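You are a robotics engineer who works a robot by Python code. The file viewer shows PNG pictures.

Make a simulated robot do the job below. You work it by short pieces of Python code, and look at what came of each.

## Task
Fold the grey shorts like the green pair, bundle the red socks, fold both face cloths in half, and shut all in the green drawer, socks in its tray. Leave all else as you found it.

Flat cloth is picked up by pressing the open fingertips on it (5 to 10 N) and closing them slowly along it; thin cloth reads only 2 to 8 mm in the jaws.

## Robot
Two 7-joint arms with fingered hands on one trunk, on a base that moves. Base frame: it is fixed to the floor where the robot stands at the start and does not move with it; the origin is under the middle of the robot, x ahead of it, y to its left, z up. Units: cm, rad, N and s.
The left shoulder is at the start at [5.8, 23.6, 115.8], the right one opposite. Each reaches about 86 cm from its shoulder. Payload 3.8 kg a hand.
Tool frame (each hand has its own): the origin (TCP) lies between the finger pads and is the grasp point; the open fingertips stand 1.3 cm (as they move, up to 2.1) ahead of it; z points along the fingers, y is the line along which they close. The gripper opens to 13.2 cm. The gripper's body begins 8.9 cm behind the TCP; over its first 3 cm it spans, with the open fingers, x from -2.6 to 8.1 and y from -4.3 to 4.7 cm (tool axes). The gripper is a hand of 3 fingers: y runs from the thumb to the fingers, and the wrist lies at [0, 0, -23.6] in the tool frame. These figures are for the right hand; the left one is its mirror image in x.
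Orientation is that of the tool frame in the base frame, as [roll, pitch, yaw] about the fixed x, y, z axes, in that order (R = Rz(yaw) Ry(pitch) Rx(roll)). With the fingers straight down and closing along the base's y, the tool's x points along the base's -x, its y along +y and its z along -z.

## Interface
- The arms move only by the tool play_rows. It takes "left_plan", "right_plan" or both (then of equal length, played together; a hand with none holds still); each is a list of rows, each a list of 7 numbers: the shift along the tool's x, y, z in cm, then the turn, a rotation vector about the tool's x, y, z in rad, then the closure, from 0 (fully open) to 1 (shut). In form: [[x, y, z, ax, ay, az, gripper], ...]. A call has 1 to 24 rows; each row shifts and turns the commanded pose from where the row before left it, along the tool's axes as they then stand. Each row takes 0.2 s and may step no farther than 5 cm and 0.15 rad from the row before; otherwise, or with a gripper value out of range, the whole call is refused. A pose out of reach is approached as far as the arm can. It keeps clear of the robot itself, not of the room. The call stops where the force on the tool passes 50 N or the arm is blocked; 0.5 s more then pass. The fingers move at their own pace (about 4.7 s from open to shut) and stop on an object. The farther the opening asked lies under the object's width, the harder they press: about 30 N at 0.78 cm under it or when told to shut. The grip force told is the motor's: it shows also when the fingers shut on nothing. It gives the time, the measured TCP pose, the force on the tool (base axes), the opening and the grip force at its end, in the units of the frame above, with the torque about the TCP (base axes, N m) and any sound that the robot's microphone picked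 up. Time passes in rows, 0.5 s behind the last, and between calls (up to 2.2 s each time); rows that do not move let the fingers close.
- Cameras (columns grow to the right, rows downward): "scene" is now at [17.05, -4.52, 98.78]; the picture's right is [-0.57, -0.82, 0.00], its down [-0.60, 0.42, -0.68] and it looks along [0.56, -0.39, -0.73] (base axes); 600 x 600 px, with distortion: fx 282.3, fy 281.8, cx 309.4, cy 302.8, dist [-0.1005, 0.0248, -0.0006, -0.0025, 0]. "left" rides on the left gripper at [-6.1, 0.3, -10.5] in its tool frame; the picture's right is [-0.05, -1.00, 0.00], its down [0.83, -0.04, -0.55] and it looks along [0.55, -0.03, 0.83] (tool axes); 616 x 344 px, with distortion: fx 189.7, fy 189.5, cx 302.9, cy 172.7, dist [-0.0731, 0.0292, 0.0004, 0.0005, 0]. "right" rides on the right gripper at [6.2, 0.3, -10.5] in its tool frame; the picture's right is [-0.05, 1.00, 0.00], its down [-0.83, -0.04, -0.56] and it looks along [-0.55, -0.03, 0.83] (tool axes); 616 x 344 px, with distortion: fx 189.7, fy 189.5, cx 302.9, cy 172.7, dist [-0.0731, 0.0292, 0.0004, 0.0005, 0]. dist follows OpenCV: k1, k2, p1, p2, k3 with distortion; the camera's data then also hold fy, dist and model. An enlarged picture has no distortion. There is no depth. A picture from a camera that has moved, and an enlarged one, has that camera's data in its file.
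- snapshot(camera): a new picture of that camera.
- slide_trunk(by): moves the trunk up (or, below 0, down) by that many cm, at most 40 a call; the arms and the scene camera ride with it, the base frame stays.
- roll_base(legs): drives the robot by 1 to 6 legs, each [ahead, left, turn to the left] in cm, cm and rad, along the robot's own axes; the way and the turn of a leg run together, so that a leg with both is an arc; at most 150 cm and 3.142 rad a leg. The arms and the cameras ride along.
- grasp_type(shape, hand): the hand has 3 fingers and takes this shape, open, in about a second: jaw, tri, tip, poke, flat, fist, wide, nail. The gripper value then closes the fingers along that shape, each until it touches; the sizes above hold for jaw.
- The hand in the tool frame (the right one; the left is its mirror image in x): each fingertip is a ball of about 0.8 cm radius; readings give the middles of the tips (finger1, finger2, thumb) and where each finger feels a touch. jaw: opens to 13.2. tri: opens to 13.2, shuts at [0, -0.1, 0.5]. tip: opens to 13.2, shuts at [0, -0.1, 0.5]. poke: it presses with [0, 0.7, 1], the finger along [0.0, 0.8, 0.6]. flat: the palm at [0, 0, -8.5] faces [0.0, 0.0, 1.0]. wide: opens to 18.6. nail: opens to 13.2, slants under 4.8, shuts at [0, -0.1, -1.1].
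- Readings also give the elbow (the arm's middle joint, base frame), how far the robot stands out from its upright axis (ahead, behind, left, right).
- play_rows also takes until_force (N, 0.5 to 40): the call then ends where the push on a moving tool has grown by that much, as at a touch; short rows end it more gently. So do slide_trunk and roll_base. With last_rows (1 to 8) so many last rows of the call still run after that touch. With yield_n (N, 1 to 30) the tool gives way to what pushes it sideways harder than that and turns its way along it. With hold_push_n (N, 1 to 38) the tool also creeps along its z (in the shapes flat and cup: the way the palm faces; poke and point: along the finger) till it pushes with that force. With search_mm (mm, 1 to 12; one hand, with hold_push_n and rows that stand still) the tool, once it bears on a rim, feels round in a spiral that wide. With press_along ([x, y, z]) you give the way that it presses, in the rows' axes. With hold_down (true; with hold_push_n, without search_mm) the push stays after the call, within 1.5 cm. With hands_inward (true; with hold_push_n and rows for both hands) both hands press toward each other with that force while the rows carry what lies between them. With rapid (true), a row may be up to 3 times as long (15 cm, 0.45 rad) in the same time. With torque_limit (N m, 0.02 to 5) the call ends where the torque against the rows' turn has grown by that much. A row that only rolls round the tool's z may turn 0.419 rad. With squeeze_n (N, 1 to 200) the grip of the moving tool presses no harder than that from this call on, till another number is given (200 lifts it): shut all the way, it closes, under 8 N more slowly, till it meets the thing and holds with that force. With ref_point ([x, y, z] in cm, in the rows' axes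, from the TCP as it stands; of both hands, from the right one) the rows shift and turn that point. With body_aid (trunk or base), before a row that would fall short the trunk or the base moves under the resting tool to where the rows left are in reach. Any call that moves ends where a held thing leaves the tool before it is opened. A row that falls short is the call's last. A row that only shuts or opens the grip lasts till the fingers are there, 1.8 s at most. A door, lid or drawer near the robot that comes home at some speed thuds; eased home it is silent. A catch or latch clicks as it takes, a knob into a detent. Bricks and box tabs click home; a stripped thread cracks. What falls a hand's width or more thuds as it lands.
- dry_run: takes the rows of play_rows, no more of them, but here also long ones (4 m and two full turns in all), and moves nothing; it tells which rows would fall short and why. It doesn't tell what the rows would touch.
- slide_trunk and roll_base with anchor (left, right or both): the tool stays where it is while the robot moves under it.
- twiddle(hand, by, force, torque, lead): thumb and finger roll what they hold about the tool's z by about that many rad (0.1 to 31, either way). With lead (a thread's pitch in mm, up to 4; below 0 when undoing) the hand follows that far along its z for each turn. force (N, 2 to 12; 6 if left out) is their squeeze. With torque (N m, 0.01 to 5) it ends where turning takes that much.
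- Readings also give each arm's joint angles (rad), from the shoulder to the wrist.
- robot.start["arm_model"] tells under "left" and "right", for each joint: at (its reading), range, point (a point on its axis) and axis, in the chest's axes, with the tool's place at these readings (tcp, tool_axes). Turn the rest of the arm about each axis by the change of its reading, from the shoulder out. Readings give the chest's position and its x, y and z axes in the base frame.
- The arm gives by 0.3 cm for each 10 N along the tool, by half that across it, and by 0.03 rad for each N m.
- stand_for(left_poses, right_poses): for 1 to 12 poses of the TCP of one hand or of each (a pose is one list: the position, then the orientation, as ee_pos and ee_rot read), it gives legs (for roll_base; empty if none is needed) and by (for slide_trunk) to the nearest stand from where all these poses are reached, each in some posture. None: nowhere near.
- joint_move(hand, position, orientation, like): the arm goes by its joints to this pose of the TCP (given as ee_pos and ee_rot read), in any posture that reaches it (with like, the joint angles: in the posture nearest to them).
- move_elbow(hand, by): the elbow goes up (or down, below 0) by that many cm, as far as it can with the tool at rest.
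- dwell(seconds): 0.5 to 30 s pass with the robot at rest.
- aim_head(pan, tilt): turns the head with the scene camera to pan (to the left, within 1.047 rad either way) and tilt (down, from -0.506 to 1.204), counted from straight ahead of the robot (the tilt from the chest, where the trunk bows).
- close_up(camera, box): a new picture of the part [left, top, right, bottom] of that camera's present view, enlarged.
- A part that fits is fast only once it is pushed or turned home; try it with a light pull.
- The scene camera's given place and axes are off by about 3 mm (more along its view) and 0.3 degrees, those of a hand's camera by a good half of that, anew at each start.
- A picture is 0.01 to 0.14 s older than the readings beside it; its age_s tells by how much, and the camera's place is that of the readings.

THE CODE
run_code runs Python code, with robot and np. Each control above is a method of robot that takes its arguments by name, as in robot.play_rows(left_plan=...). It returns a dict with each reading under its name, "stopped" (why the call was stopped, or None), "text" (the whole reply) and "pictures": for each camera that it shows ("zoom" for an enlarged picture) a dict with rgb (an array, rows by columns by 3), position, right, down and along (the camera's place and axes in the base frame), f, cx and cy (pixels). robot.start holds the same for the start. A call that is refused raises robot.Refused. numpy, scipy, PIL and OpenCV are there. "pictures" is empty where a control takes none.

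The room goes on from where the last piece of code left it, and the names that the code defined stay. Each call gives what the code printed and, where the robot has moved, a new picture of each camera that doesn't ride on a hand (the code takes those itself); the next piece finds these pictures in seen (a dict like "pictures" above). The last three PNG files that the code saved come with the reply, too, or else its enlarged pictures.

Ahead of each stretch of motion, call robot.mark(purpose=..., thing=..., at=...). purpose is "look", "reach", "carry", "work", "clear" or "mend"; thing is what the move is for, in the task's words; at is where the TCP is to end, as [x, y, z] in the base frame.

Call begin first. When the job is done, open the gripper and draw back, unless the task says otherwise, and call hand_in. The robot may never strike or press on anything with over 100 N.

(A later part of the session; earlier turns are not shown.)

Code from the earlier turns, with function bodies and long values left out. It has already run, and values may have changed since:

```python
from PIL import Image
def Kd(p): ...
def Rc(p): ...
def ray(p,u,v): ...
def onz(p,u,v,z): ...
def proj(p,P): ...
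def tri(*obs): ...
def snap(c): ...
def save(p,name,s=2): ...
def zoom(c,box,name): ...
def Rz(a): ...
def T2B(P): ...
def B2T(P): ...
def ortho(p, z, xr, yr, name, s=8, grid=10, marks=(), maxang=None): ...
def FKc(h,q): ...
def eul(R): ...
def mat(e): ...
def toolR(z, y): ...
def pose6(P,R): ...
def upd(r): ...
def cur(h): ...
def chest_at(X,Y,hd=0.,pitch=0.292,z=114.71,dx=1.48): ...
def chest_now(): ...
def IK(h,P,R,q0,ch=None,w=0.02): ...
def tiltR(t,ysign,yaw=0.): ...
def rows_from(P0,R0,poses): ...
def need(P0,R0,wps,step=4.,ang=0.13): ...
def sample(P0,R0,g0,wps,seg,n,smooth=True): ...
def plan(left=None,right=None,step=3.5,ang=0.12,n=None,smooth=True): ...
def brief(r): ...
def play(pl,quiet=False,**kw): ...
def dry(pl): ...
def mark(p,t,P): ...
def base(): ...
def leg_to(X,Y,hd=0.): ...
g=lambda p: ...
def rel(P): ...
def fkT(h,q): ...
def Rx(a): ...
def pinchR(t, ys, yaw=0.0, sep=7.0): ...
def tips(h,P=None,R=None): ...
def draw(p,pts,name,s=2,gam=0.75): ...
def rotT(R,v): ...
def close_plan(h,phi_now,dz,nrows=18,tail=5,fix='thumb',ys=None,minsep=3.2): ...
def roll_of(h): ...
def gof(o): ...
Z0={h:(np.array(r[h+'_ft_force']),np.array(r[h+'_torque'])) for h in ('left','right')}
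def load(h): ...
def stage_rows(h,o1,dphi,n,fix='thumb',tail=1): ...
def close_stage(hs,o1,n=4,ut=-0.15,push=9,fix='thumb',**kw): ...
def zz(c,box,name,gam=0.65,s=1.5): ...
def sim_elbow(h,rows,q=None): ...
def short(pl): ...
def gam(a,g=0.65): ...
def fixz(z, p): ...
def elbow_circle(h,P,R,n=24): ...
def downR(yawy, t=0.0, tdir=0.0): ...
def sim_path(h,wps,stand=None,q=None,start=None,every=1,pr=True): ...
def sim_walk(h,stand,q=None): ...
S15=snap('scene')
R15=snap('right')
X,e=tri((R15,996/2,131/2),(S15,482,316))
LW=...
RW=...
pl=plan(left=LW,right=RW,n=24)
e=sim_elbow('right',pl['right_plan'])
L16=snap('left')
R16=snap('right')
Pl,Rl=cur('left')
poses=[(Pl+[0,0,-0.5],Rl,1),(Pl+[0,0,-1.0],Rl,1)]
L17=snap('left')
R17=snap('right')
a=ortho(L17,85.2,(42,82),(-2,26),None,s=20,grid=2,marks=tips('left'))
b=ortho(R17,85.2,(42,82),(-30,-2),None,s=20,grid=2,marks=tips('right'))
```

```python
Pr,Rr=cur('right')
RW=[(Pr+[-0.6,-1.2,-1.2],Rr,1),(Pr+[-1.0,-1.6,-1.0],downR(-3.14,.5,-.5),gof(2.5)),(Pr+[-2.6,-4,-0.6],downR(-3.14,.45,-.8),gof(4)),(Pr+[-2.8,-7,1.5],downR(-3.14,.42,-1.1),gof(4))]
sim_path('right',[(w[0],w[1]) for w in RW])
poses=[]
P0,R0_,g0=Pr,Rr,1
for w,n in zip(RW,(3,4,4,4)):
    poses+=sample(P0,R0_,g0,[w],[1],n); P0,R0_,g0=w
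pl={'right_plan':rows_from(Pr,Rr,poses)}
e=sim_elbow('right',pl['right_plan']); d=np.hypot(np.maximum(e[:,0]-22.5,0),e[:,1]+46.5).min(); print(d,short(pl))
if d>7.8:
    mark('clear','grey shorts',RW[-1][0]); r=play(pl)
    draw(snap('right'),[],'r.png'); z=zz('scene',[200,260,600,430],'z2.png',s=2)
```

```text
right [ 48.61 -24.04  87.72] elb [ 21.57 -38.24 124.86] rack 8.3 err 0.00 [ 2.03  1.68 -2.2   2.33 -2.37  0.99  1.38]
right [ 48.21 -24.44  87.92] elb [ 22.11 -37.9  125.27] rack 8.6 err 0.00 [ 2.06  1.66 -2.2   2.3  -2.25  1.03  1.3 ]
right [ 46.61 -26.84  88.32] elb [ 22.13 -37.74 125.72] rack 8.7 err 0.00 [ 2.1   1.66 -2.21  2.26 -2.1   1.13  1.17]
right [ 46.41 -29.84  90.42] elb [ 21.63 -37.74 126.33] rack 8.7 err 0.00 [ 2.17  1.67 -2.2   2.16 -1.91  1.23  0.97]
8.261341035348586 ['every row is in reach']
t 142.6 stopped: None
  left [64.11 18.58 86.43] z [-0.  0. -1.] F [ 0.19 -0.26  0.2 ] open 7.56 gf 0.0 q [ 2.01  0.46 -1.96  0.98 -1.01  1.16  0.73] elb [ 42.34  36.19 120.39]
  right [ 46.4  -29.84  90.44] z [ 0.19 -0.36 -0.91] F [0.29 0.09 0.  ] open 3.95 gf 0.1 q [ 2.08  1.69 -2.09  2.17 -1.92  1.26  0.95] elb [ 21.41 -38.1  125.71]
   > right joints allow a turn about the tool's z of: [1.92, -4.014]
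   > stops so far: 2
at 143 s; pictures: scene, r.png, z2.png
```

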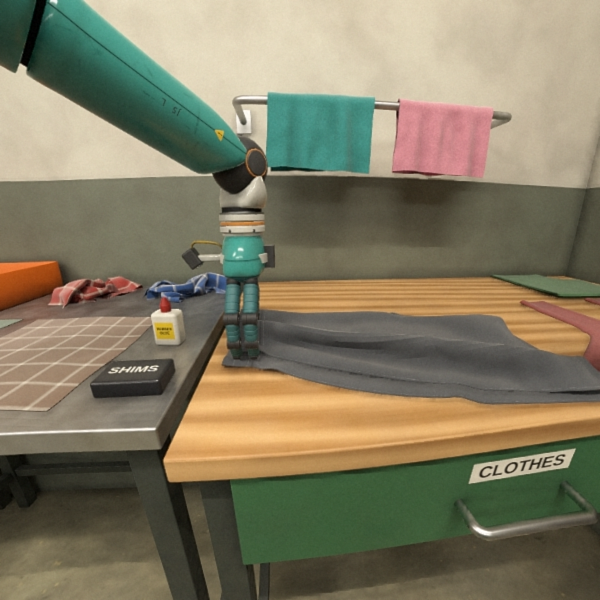

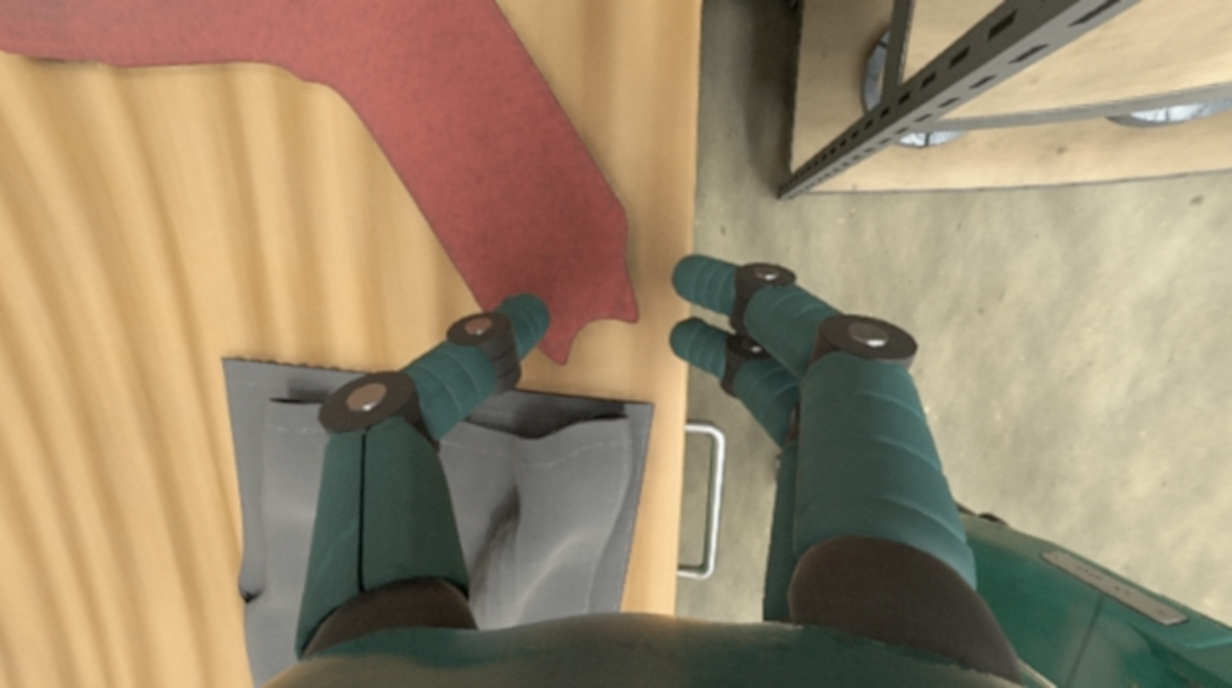

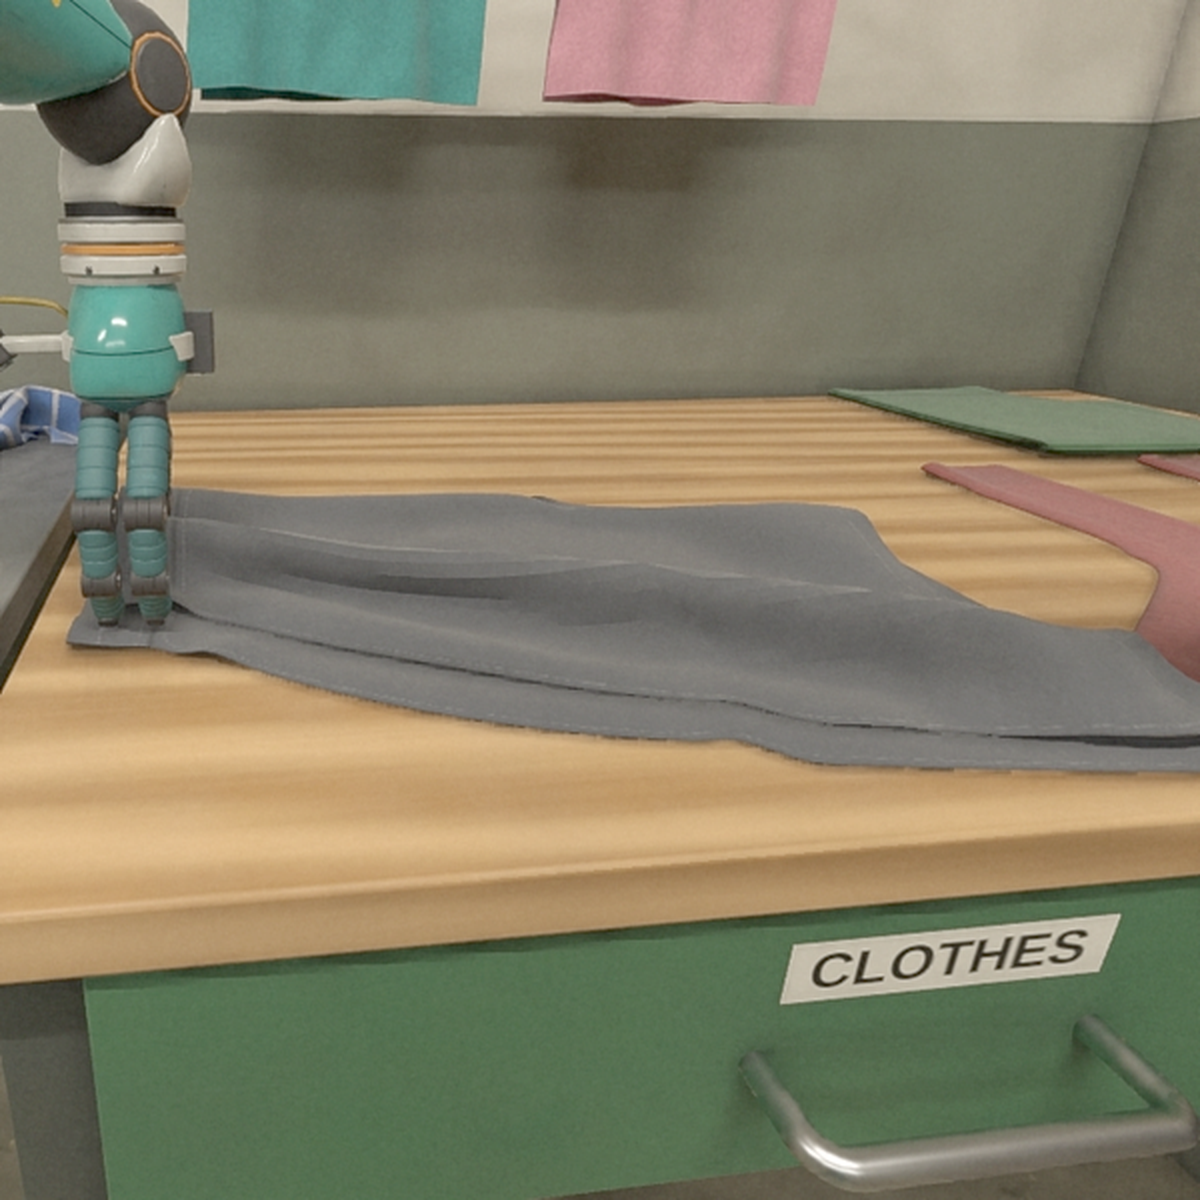

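```python
L18=snap('left')
a=ortho(L18,85.2,(52,80),(0,26),None,s=24,grid=2,marks=tips('left')); Image.fromarray(gam(a)).save('o1.png')
draw(L18,[],'l.png')
```

```text
at 143 s; pictures: o1.png, l.png
```

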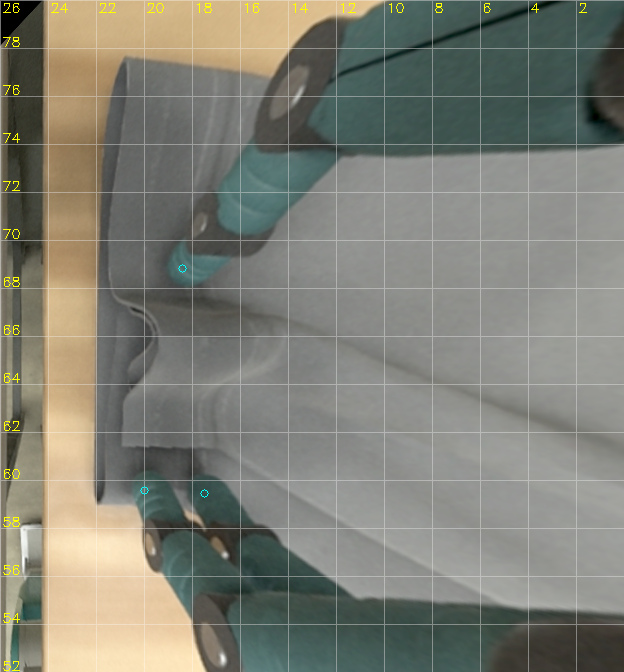

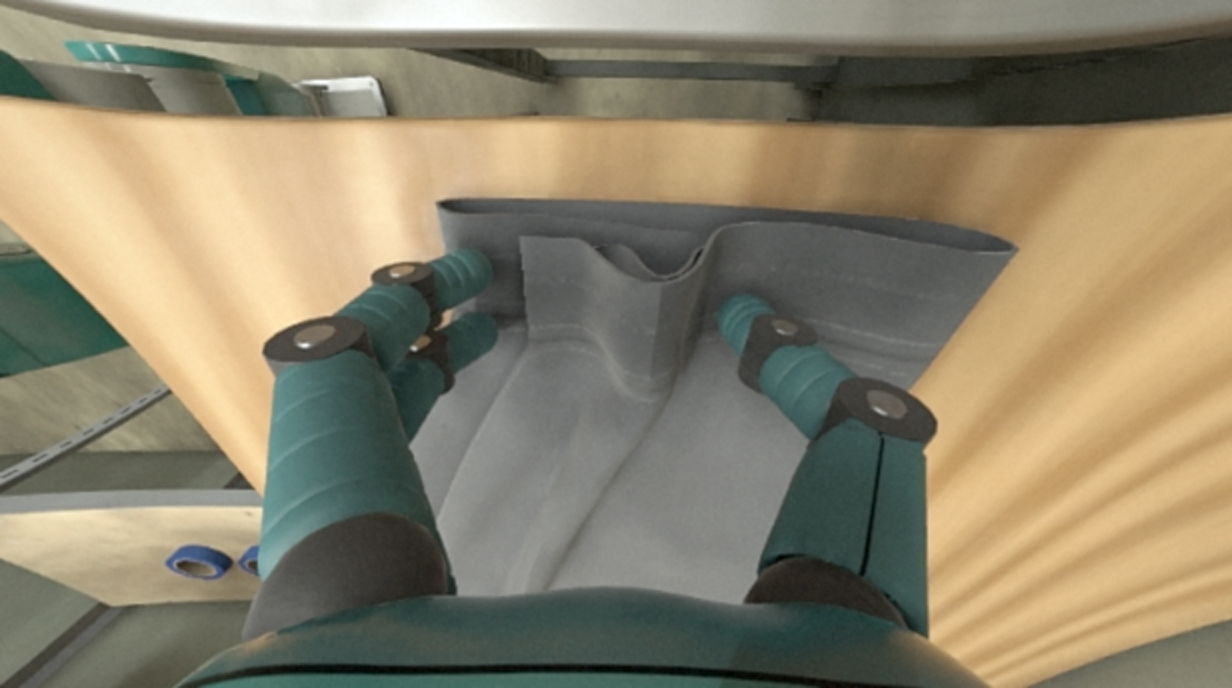

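```python
mark('work','grey shorts',[64.5,17.8,86.1])
Pl,Rl=cur('left')
pl=plan(left=[(Pl+[0.6,-0.2,1.3],None,gof(6.8)),([66.1,17.9,87.6],None,gof(5.1)),([66.1,17.9,86.3],None,gof(5.1))],n=8)
r=play(pl,quiet=True); Z0['left']=(np.array(r['left_ft_force']),np.array(r['left_torque']))
P,R=cur('left'); poses=[(P,R,gof(5.1))]*5
for i in range(1,10):
    o=5.1+3.4*i/9; poses.append((P+B2T(R[:,1])*(o-5.1)/2,R,gof(o)))
r=play({'left_plan':rows_from(P,R,poses)},hold_push_n=4)
draw(snap('left'),[],'l.png'); z=zz('scene',[200,260,600,430],'z2.png',s=2)
```

```text
t 148.0 stopped: None
  left [64.38 17.91 86.04] z [-0. -0. -1.] F [ 0.03 -0.1   4.3 ] open 9.04 gf 13.5 q [ 2.    0.43 -1.95  0.93 -1.01  1.18  0.71] elb [ 42.37  35.43 119.69]
  right [ 46.37 -29.84  90.45] z [ 0.19 -0.36 -0.91] F [0.16 0.16 0.1 ] open 3.95 gf 0.0 q [ 2.08  1.69 -2.09  2.17 -1.92  1.25  0.95] elb [ 21.33 -38.15 125.6 ]
   > left joints allow a turn about the tool's z of: [3.665, -2.443]
   > stops so far: 2
at 149 s; pictures: scene, l.png, z2.png
```

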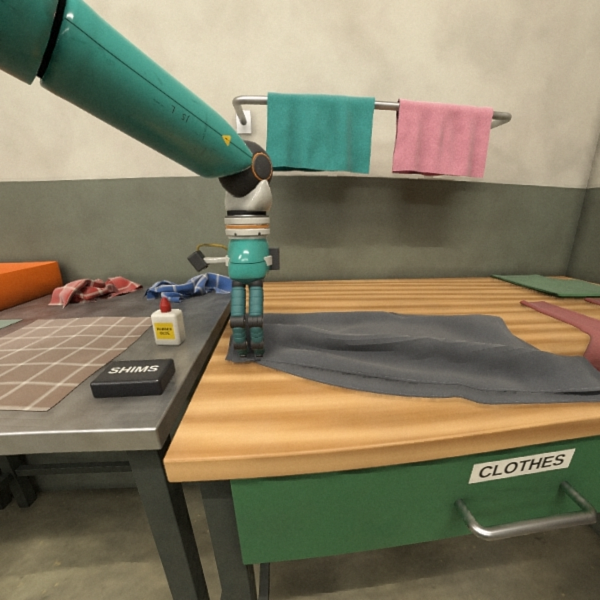

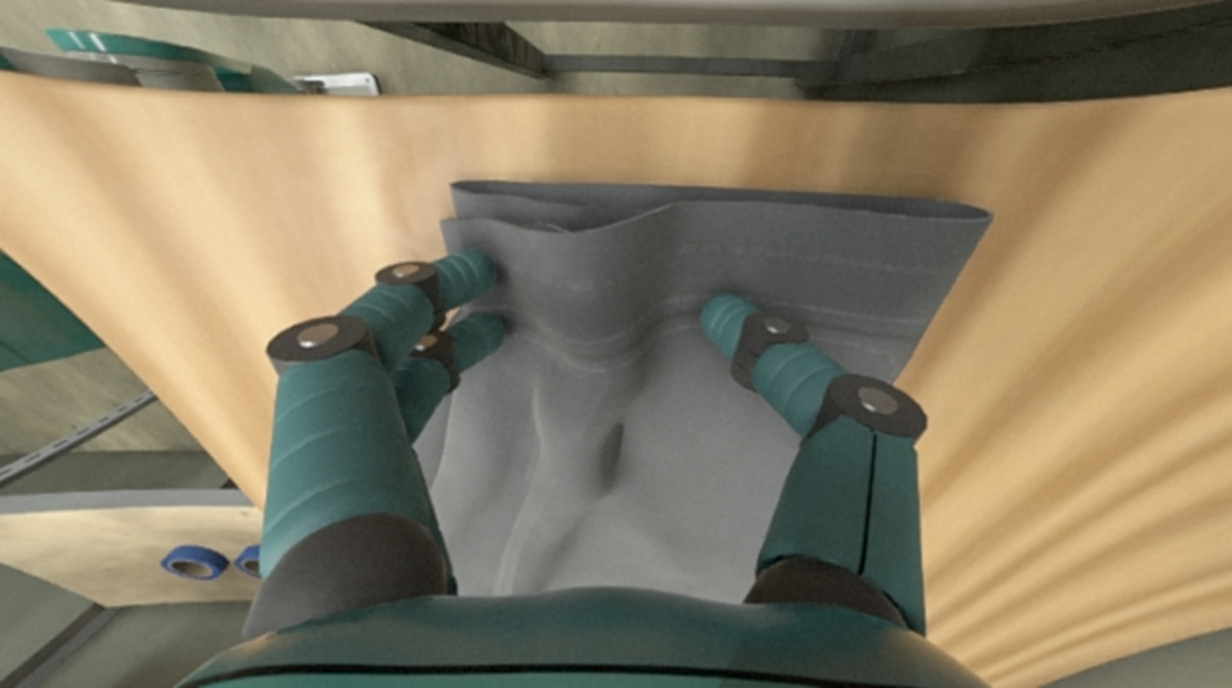

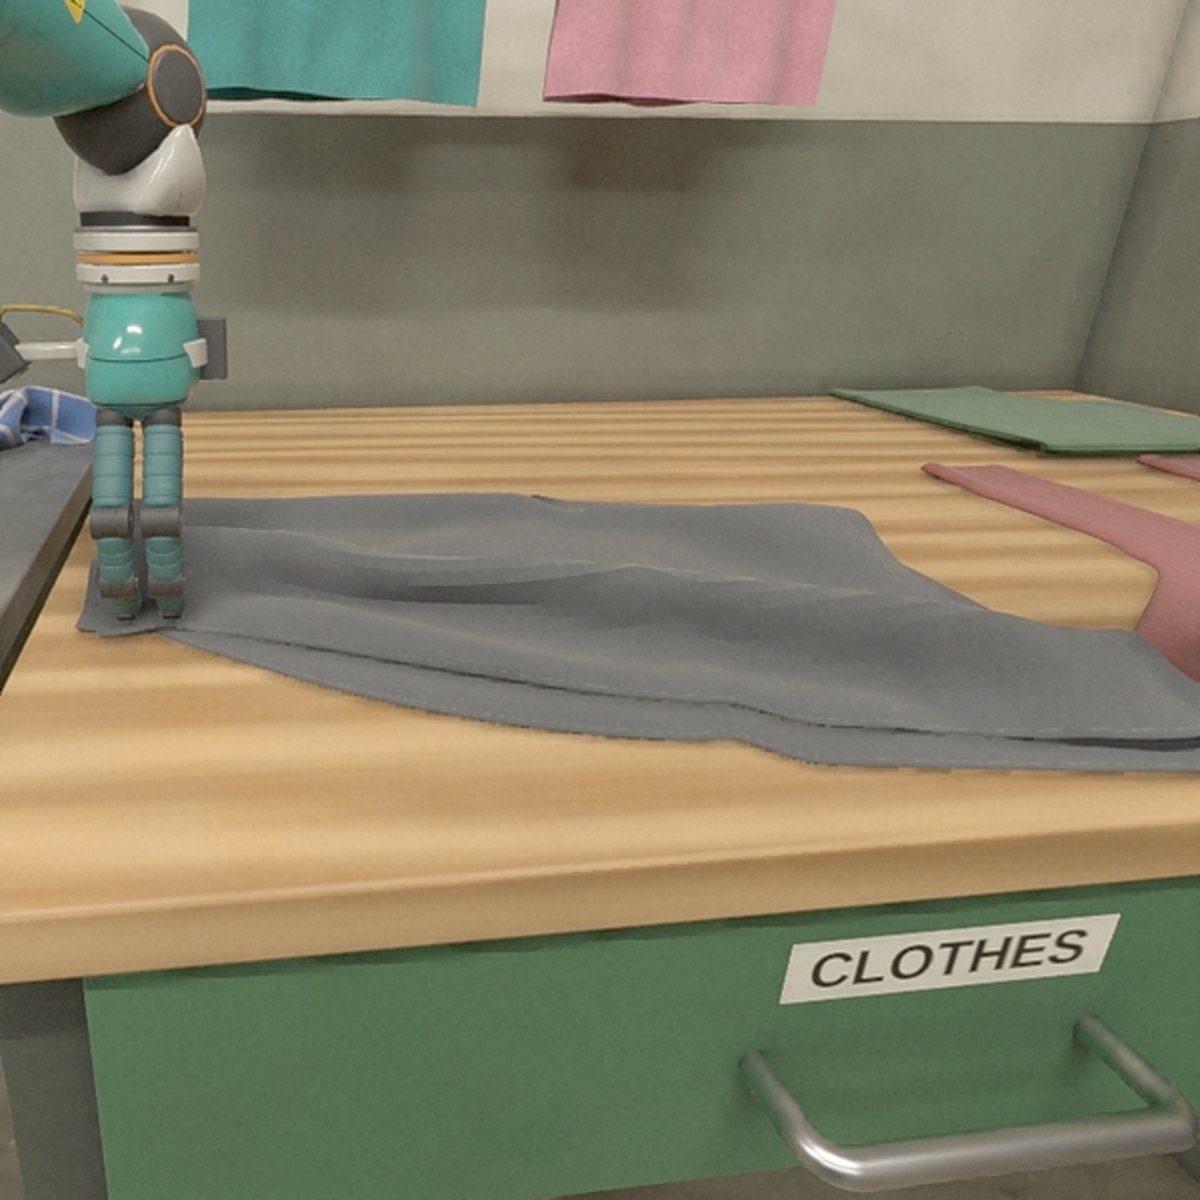

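```python
mark('reach','grey shorts',[70,-11,95])
Pl,Rl=cur('left');Pr,Rr=cur('right')
RD=downR(-np.pi/2)
LW=[(Pl+[0,0,2.5],Rl,gof(7)),([61,9,96],downR(-2.3,.15),gof(6)),([60,6,99],downR(-np.pi/2,.0),gof(5))]
RW=[(Pr+[2,1,2.5],Rr,gof(4)),([55,-18,97],downR(-2.3,.2),gof(5)),([58,-12,99],downR(-np.pi/2,.3),gof(5))]
pl=plan(left=LW,right=RW,step=2.5,ang=.11); print(len(pl['left_plan']),short(pl)); e=sim_elbow('right',pl['right_plan']); print(np.hypot(np.maximum(e[:,0]-22.5,0),e[:,1]+46.5).min(),e[-1])
r=play(pl)
r=upd(robot.roll_base(legs=[leg_to(14,8,0.0)])); brief(r); print(base())
L19=snap('left');R19=snap('right')
a=ortho(R19,85.2,(40,85),(-32,28),None,s=16,grid=5); Image.fromarray(gam(a)).save('o1.png')
z=zz('scene',[100,280,560,480],'z2.png',s=2)
```

```text
17 ['every row is in reach']
8.875694795566687 [ 29.81 -31.88 128.6    2.17   1.36  -1.86   1.89  -1.49   1.11  -0.63   0.  ]
t 152.8 stopped: None
  left [60.    5.95 98.84] z [ 0.  0. -1.] F [ 0.25 -0.13  0.  ] open 5.02 gf 0.0 q [ 2.3   0.21 -2.05  0.81 -0.7   1.34  2.4 ] elb [ 38.72  26.43 127.11]
  right [ 58.11 -11.97  98.96] z [ 0.3  -0.01 -0.95] F [ 0.03 -0.41 -0.2 ] open 4.9 gf 0.0 q [ 2.19  1.35 -1.89  1.88 -1.48  1.1  -0.63] elb [ 29.91 -31.53 129.11]
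   > left joints allow a turn about the tool's z of: [5.411, -0.698]
   > right joints allow a turn about the tool's z of: [3.665, -2.269]
   > stops so far: 2
t 154.4 stopped: None
  left [69.7   0.25 98.75] z [-0.  0. -1.] F [ 0.09 -0.29  0.3 ] open 5.05 gf 0.0 q [ 2.3   0.21 -2.05  0.81 -0.7   1.34  2.4 ] elb [ 48.22  20.65 127.09]
  right [ 67.9  -17.76  98.87] z [ 0.3  -0.   -0.96] F [ 0.06 -0.19 -0.2 ] open 4.9 gf 0.1 q [ 2.19  1.36 -1.9   1.89 -1.48  1.09 -0.62] elb [ 39.79 -37.53 129.  ]
   > stops so far: 2
(array([13.83,  7.89]), 0.009000000000000008)
at 154 s; pictures: scene, o1.png, z2.png
```

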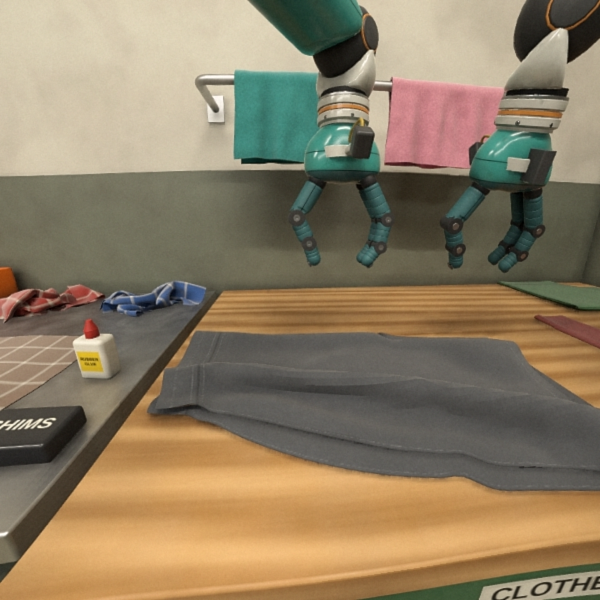

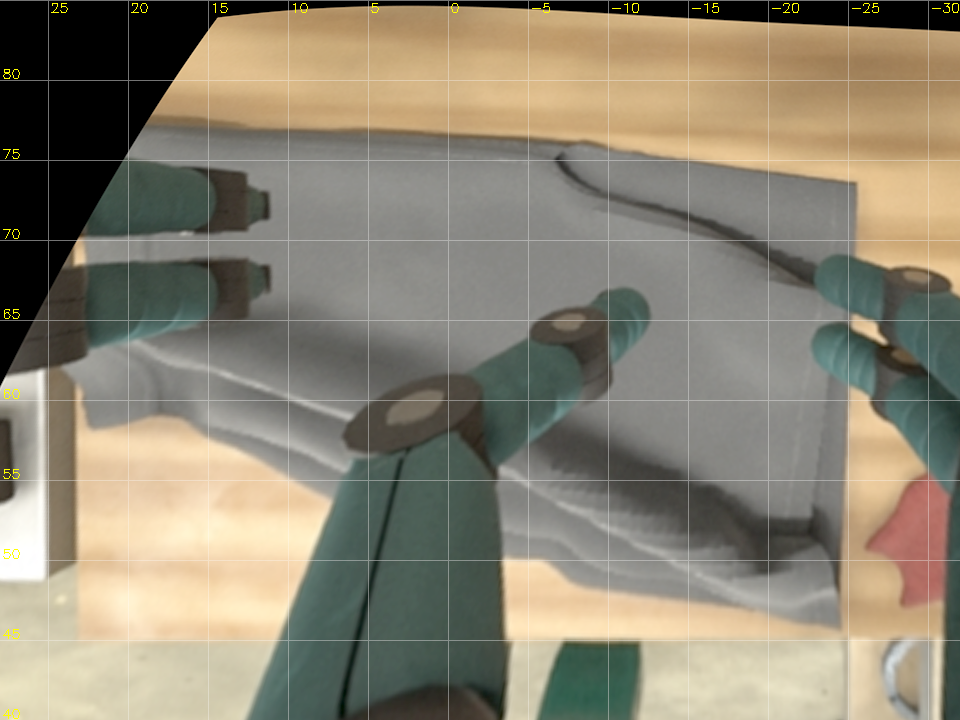

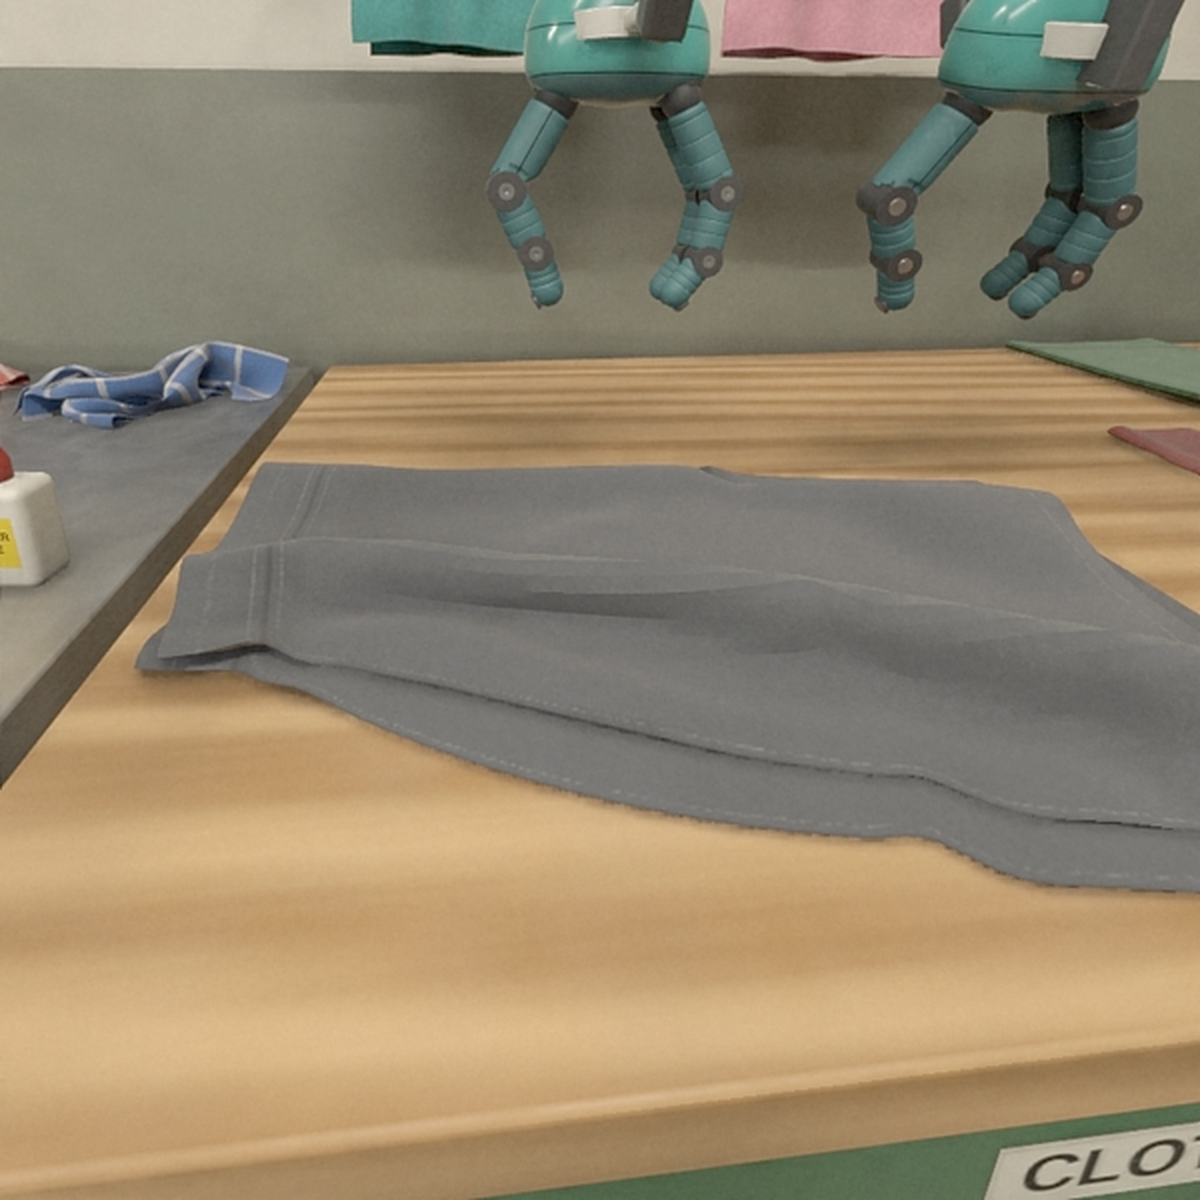

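```python
Zr=fixz(zz('right',[240,90,500,330],'z1.png',s=2),R19)
a=ortho(L19,85.2,(40,85),(-32,28),None,s=16,grid=5); Image.fromarray(gam(a)).save('o1.png')
draw(L19,[],'l.png')
```

```text
at 154 s; pictures: z1.png, o1.png, l.png
```

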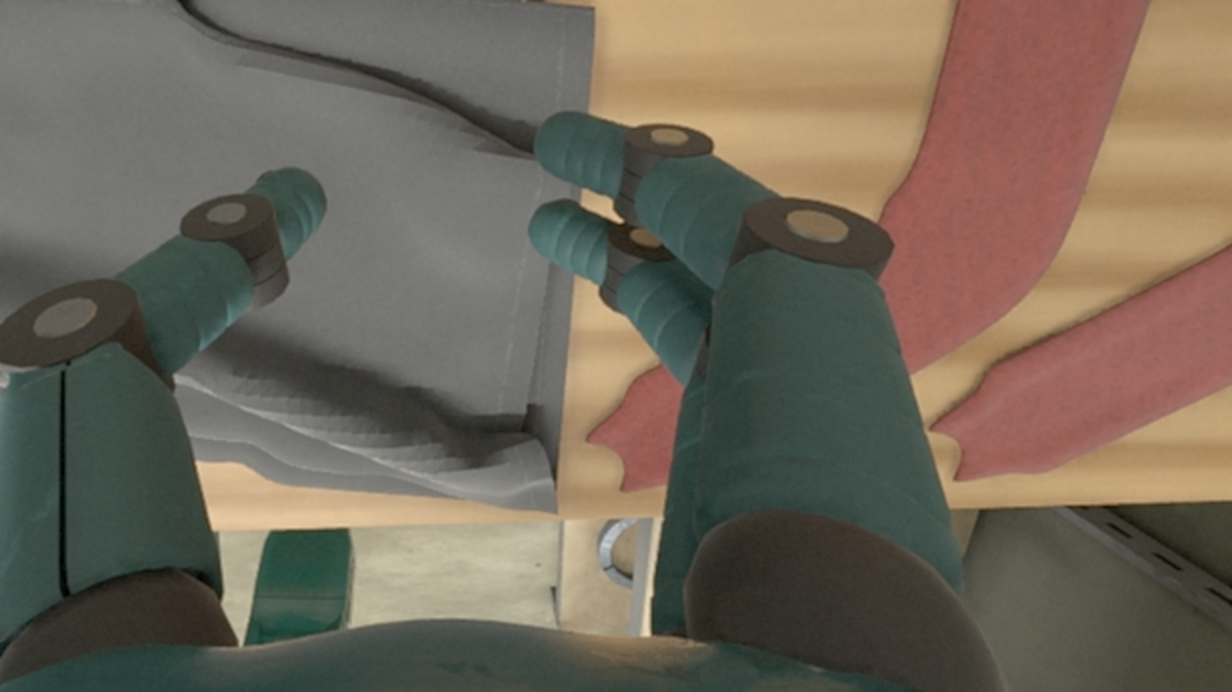

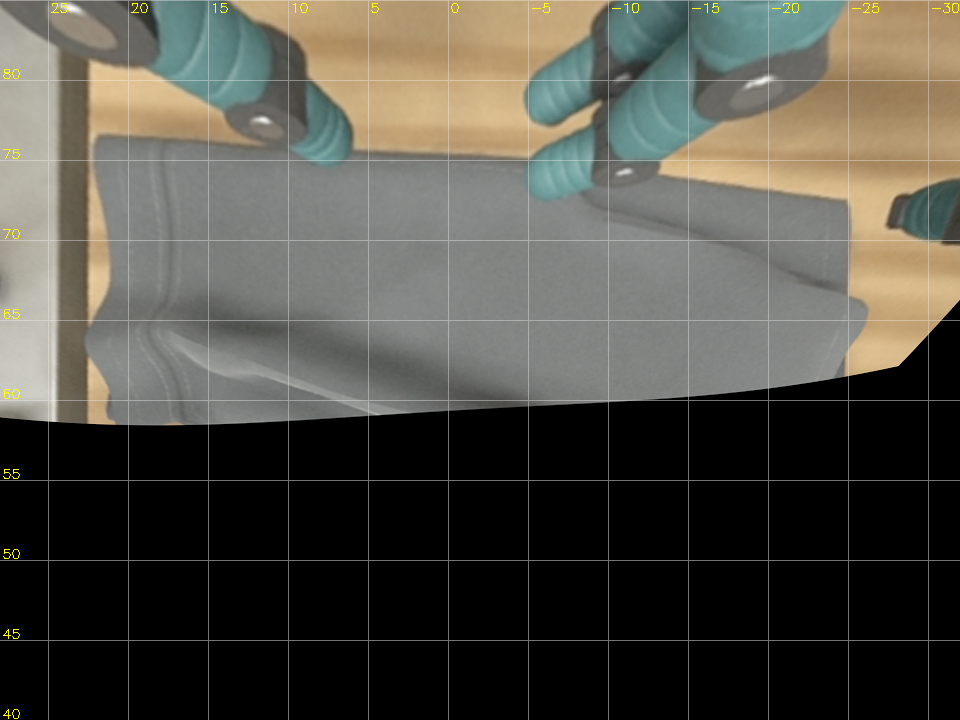

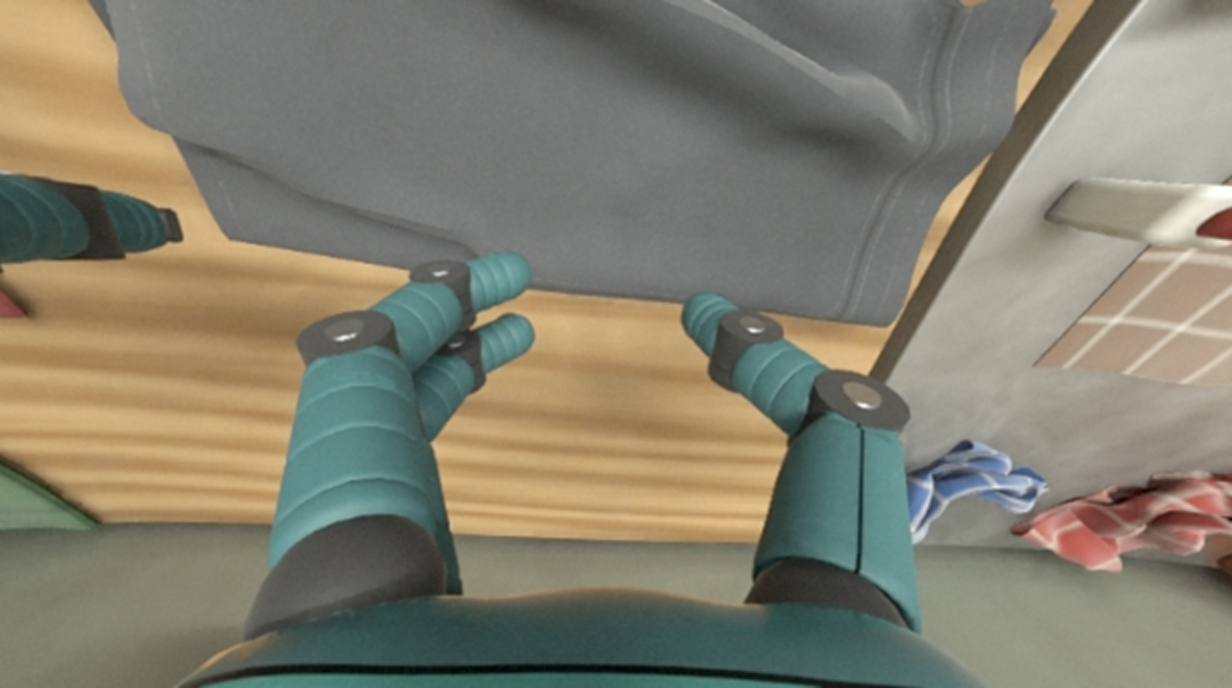

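```python
mark('work','grey shorts',[46.5,-10,86.4])
LW=[([69,7,90],RD,gof(4.5)),([67,7.3,86.45],RD,gof(4.5))]
RW=[([65,-10,90],RD,gof(4.5)),([62.5,-9.3,86.45],RD,gof(4.5))]
pl=plan(left=LW,right=RW,step=2.0,ang=.11); print(short(pl)); r=play(pl,quiet=True)
pl=plan(left=[([50.5,8.5,86.3],)],right=[([46.5,-10,86.3],)],n=16); print(short(pl))
e=sim_elbow('right',pl['right_plan']); d=np.hypot(np.maximum(e[:,0]-22.5,0),e[:,1]+46.5).min(); print(d,e[-1])
if d>7.8:
    r=play(pl)
    draw(snap('right'),[],'r.png'); z=zz('scene',[100,280,600,520],'z2.png',s=2)
```

```text
['every row is in reach']
['every row is in reach']
24.175405052550833 [ 43.77 -35.02 125.94   2.05   1.21  -2.     2.41  -1.68   1.02   0.01   0.  ]
t 160.3 stopped: None
  left [50.47  8.61 86.36] z [ 0.  0. -1.] F [ 0.9  -1.18  0.7 ] open 4.64 gf 0.0 q [ 2.52  0.38 -2.3   1.97 -0.95  0.53  3.  ] elb [ 45.62  24.56 134.79]
  right [ 46.44 -10.1   86.34] z [-0.   -0.01 -1.  ] F [0.86 0.27 0.5 ] open 4.6 gf 0.0 q [ 2.06  1.21 -2.01  2.41 -1.68  1.01  0.01] elb [ 43.71 -34.93 126.2 ]
   > left joints allow a turn about the tool's z of: [6.283, -0.698]
   > right joints allow a turn about the tool's z of: [2.967, -2.967]
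   > stops so far: 2
at 161 s; pictures: scene, r.png, z2.png
```

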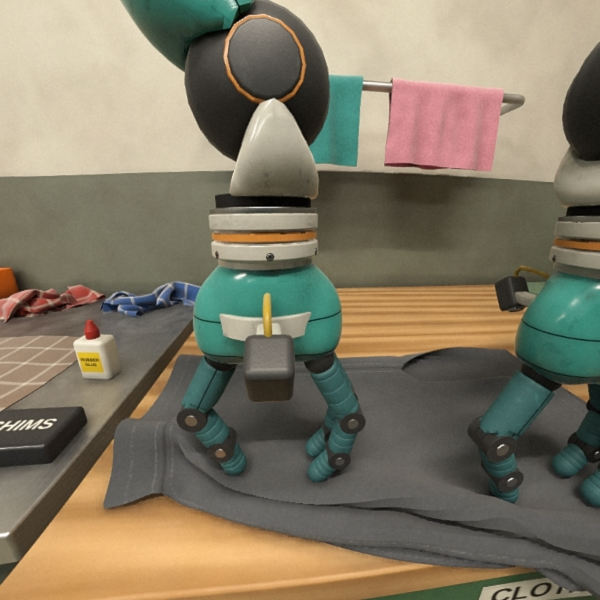

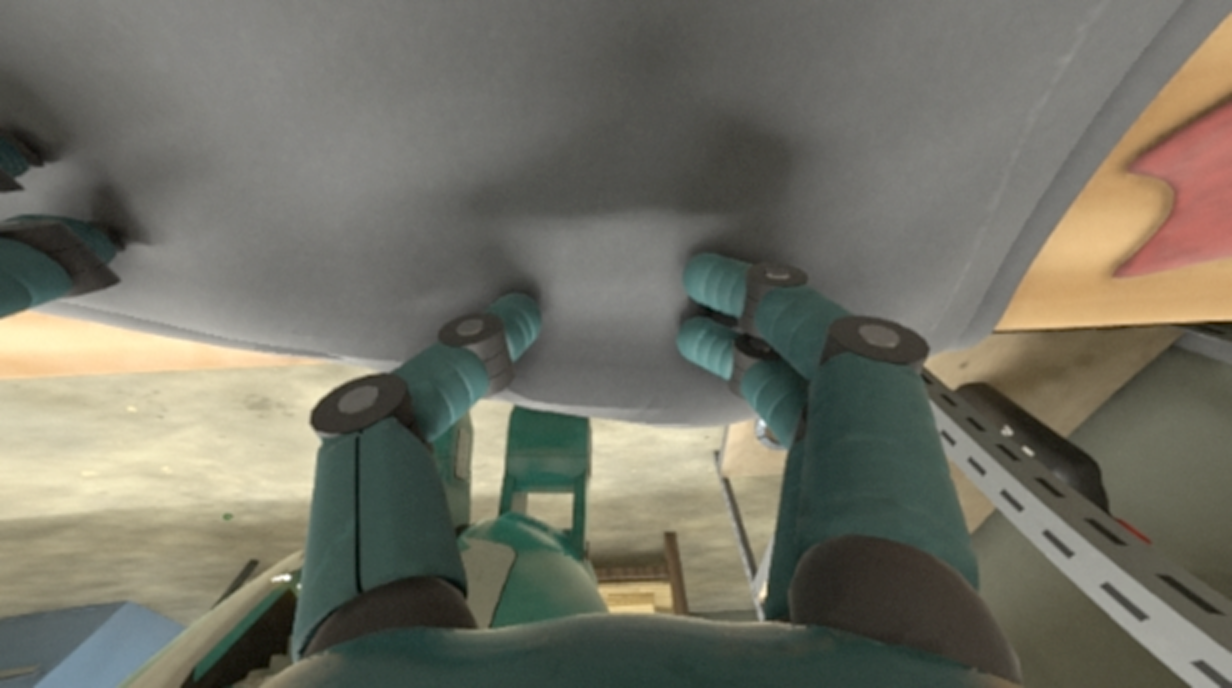

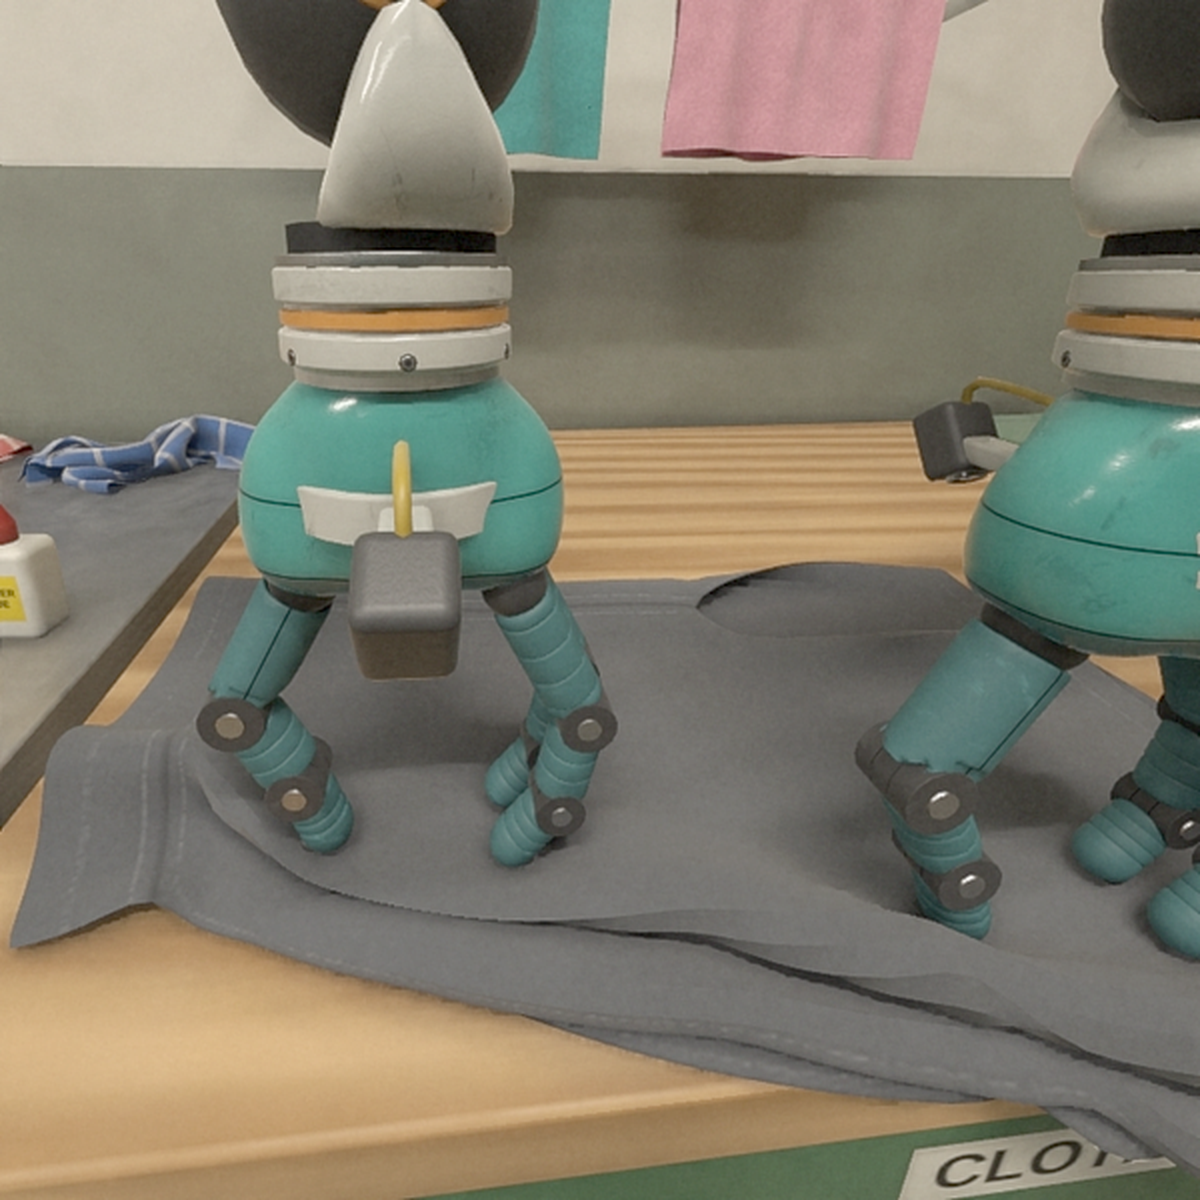

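```python
mark('mend','grey shorts',[56,-14,101])
Pl,Rl=cur('left');Pr,Rr=cur('right')
LW=[(Pl+[0.3,0,4],Rl,gof(5)),([57,11,101],downR(-2.2,.2),gof(9))]
RW=[(Pr+[0.3,0,4],Rr,gof(5)),([56,-13,101],downR(-np.pi/2,.5),gof(9))]
pl=plan(left=LW,right=RW,step=2.2,ang=.1); print(short(pl)); r=play(pl)
L20=snap('left');R20=snap('right')
a=ortho(R20,85.2,(36,81),(-32,28),None,s=16,grid=5); Image.fromarray(gam(a)).save('o1.png')
a=ortho(L20,85.2,(36,81),(-32,28),None,s=16,grid=5); Image.fromarray(gam(a)).save('o2.png')
z=zz('scene',[90,300,600,580],'z2.png',s=2)
```

```text
['every row is in reach']
t 164.1 stopped: None
  left [ 57.06  11.   100.96] z [ 0.19 -0.   -0.98] F [ 0.19 -0.26 -0.1 ] open 8.85 gf 0.1 q [ 2.65  0.72 -2.12  1.96 -1.06  0.89  2.33] elb [ 42.12  34.23 139.99]
  right [ 55.9  -12.98 101.03] z [ 0.48  0.01 -0.88] F [-0.   -0.32  0.1 ] open 8.82 gf 0.1 q [ 2.79  1.36 -2.44  2.48 -1.82  0.9   0.03] elb [ 33.62 -36.23 137.28]
   > left joints allow a turn about the tool's z of: [5.411, -1.222]
   > right joints allow a turn about the tool's z of: [2.967, -2.967]
   > stops so far: 2
at 164 s; pictures: scene, o1.png, o2.png, z2.png
```

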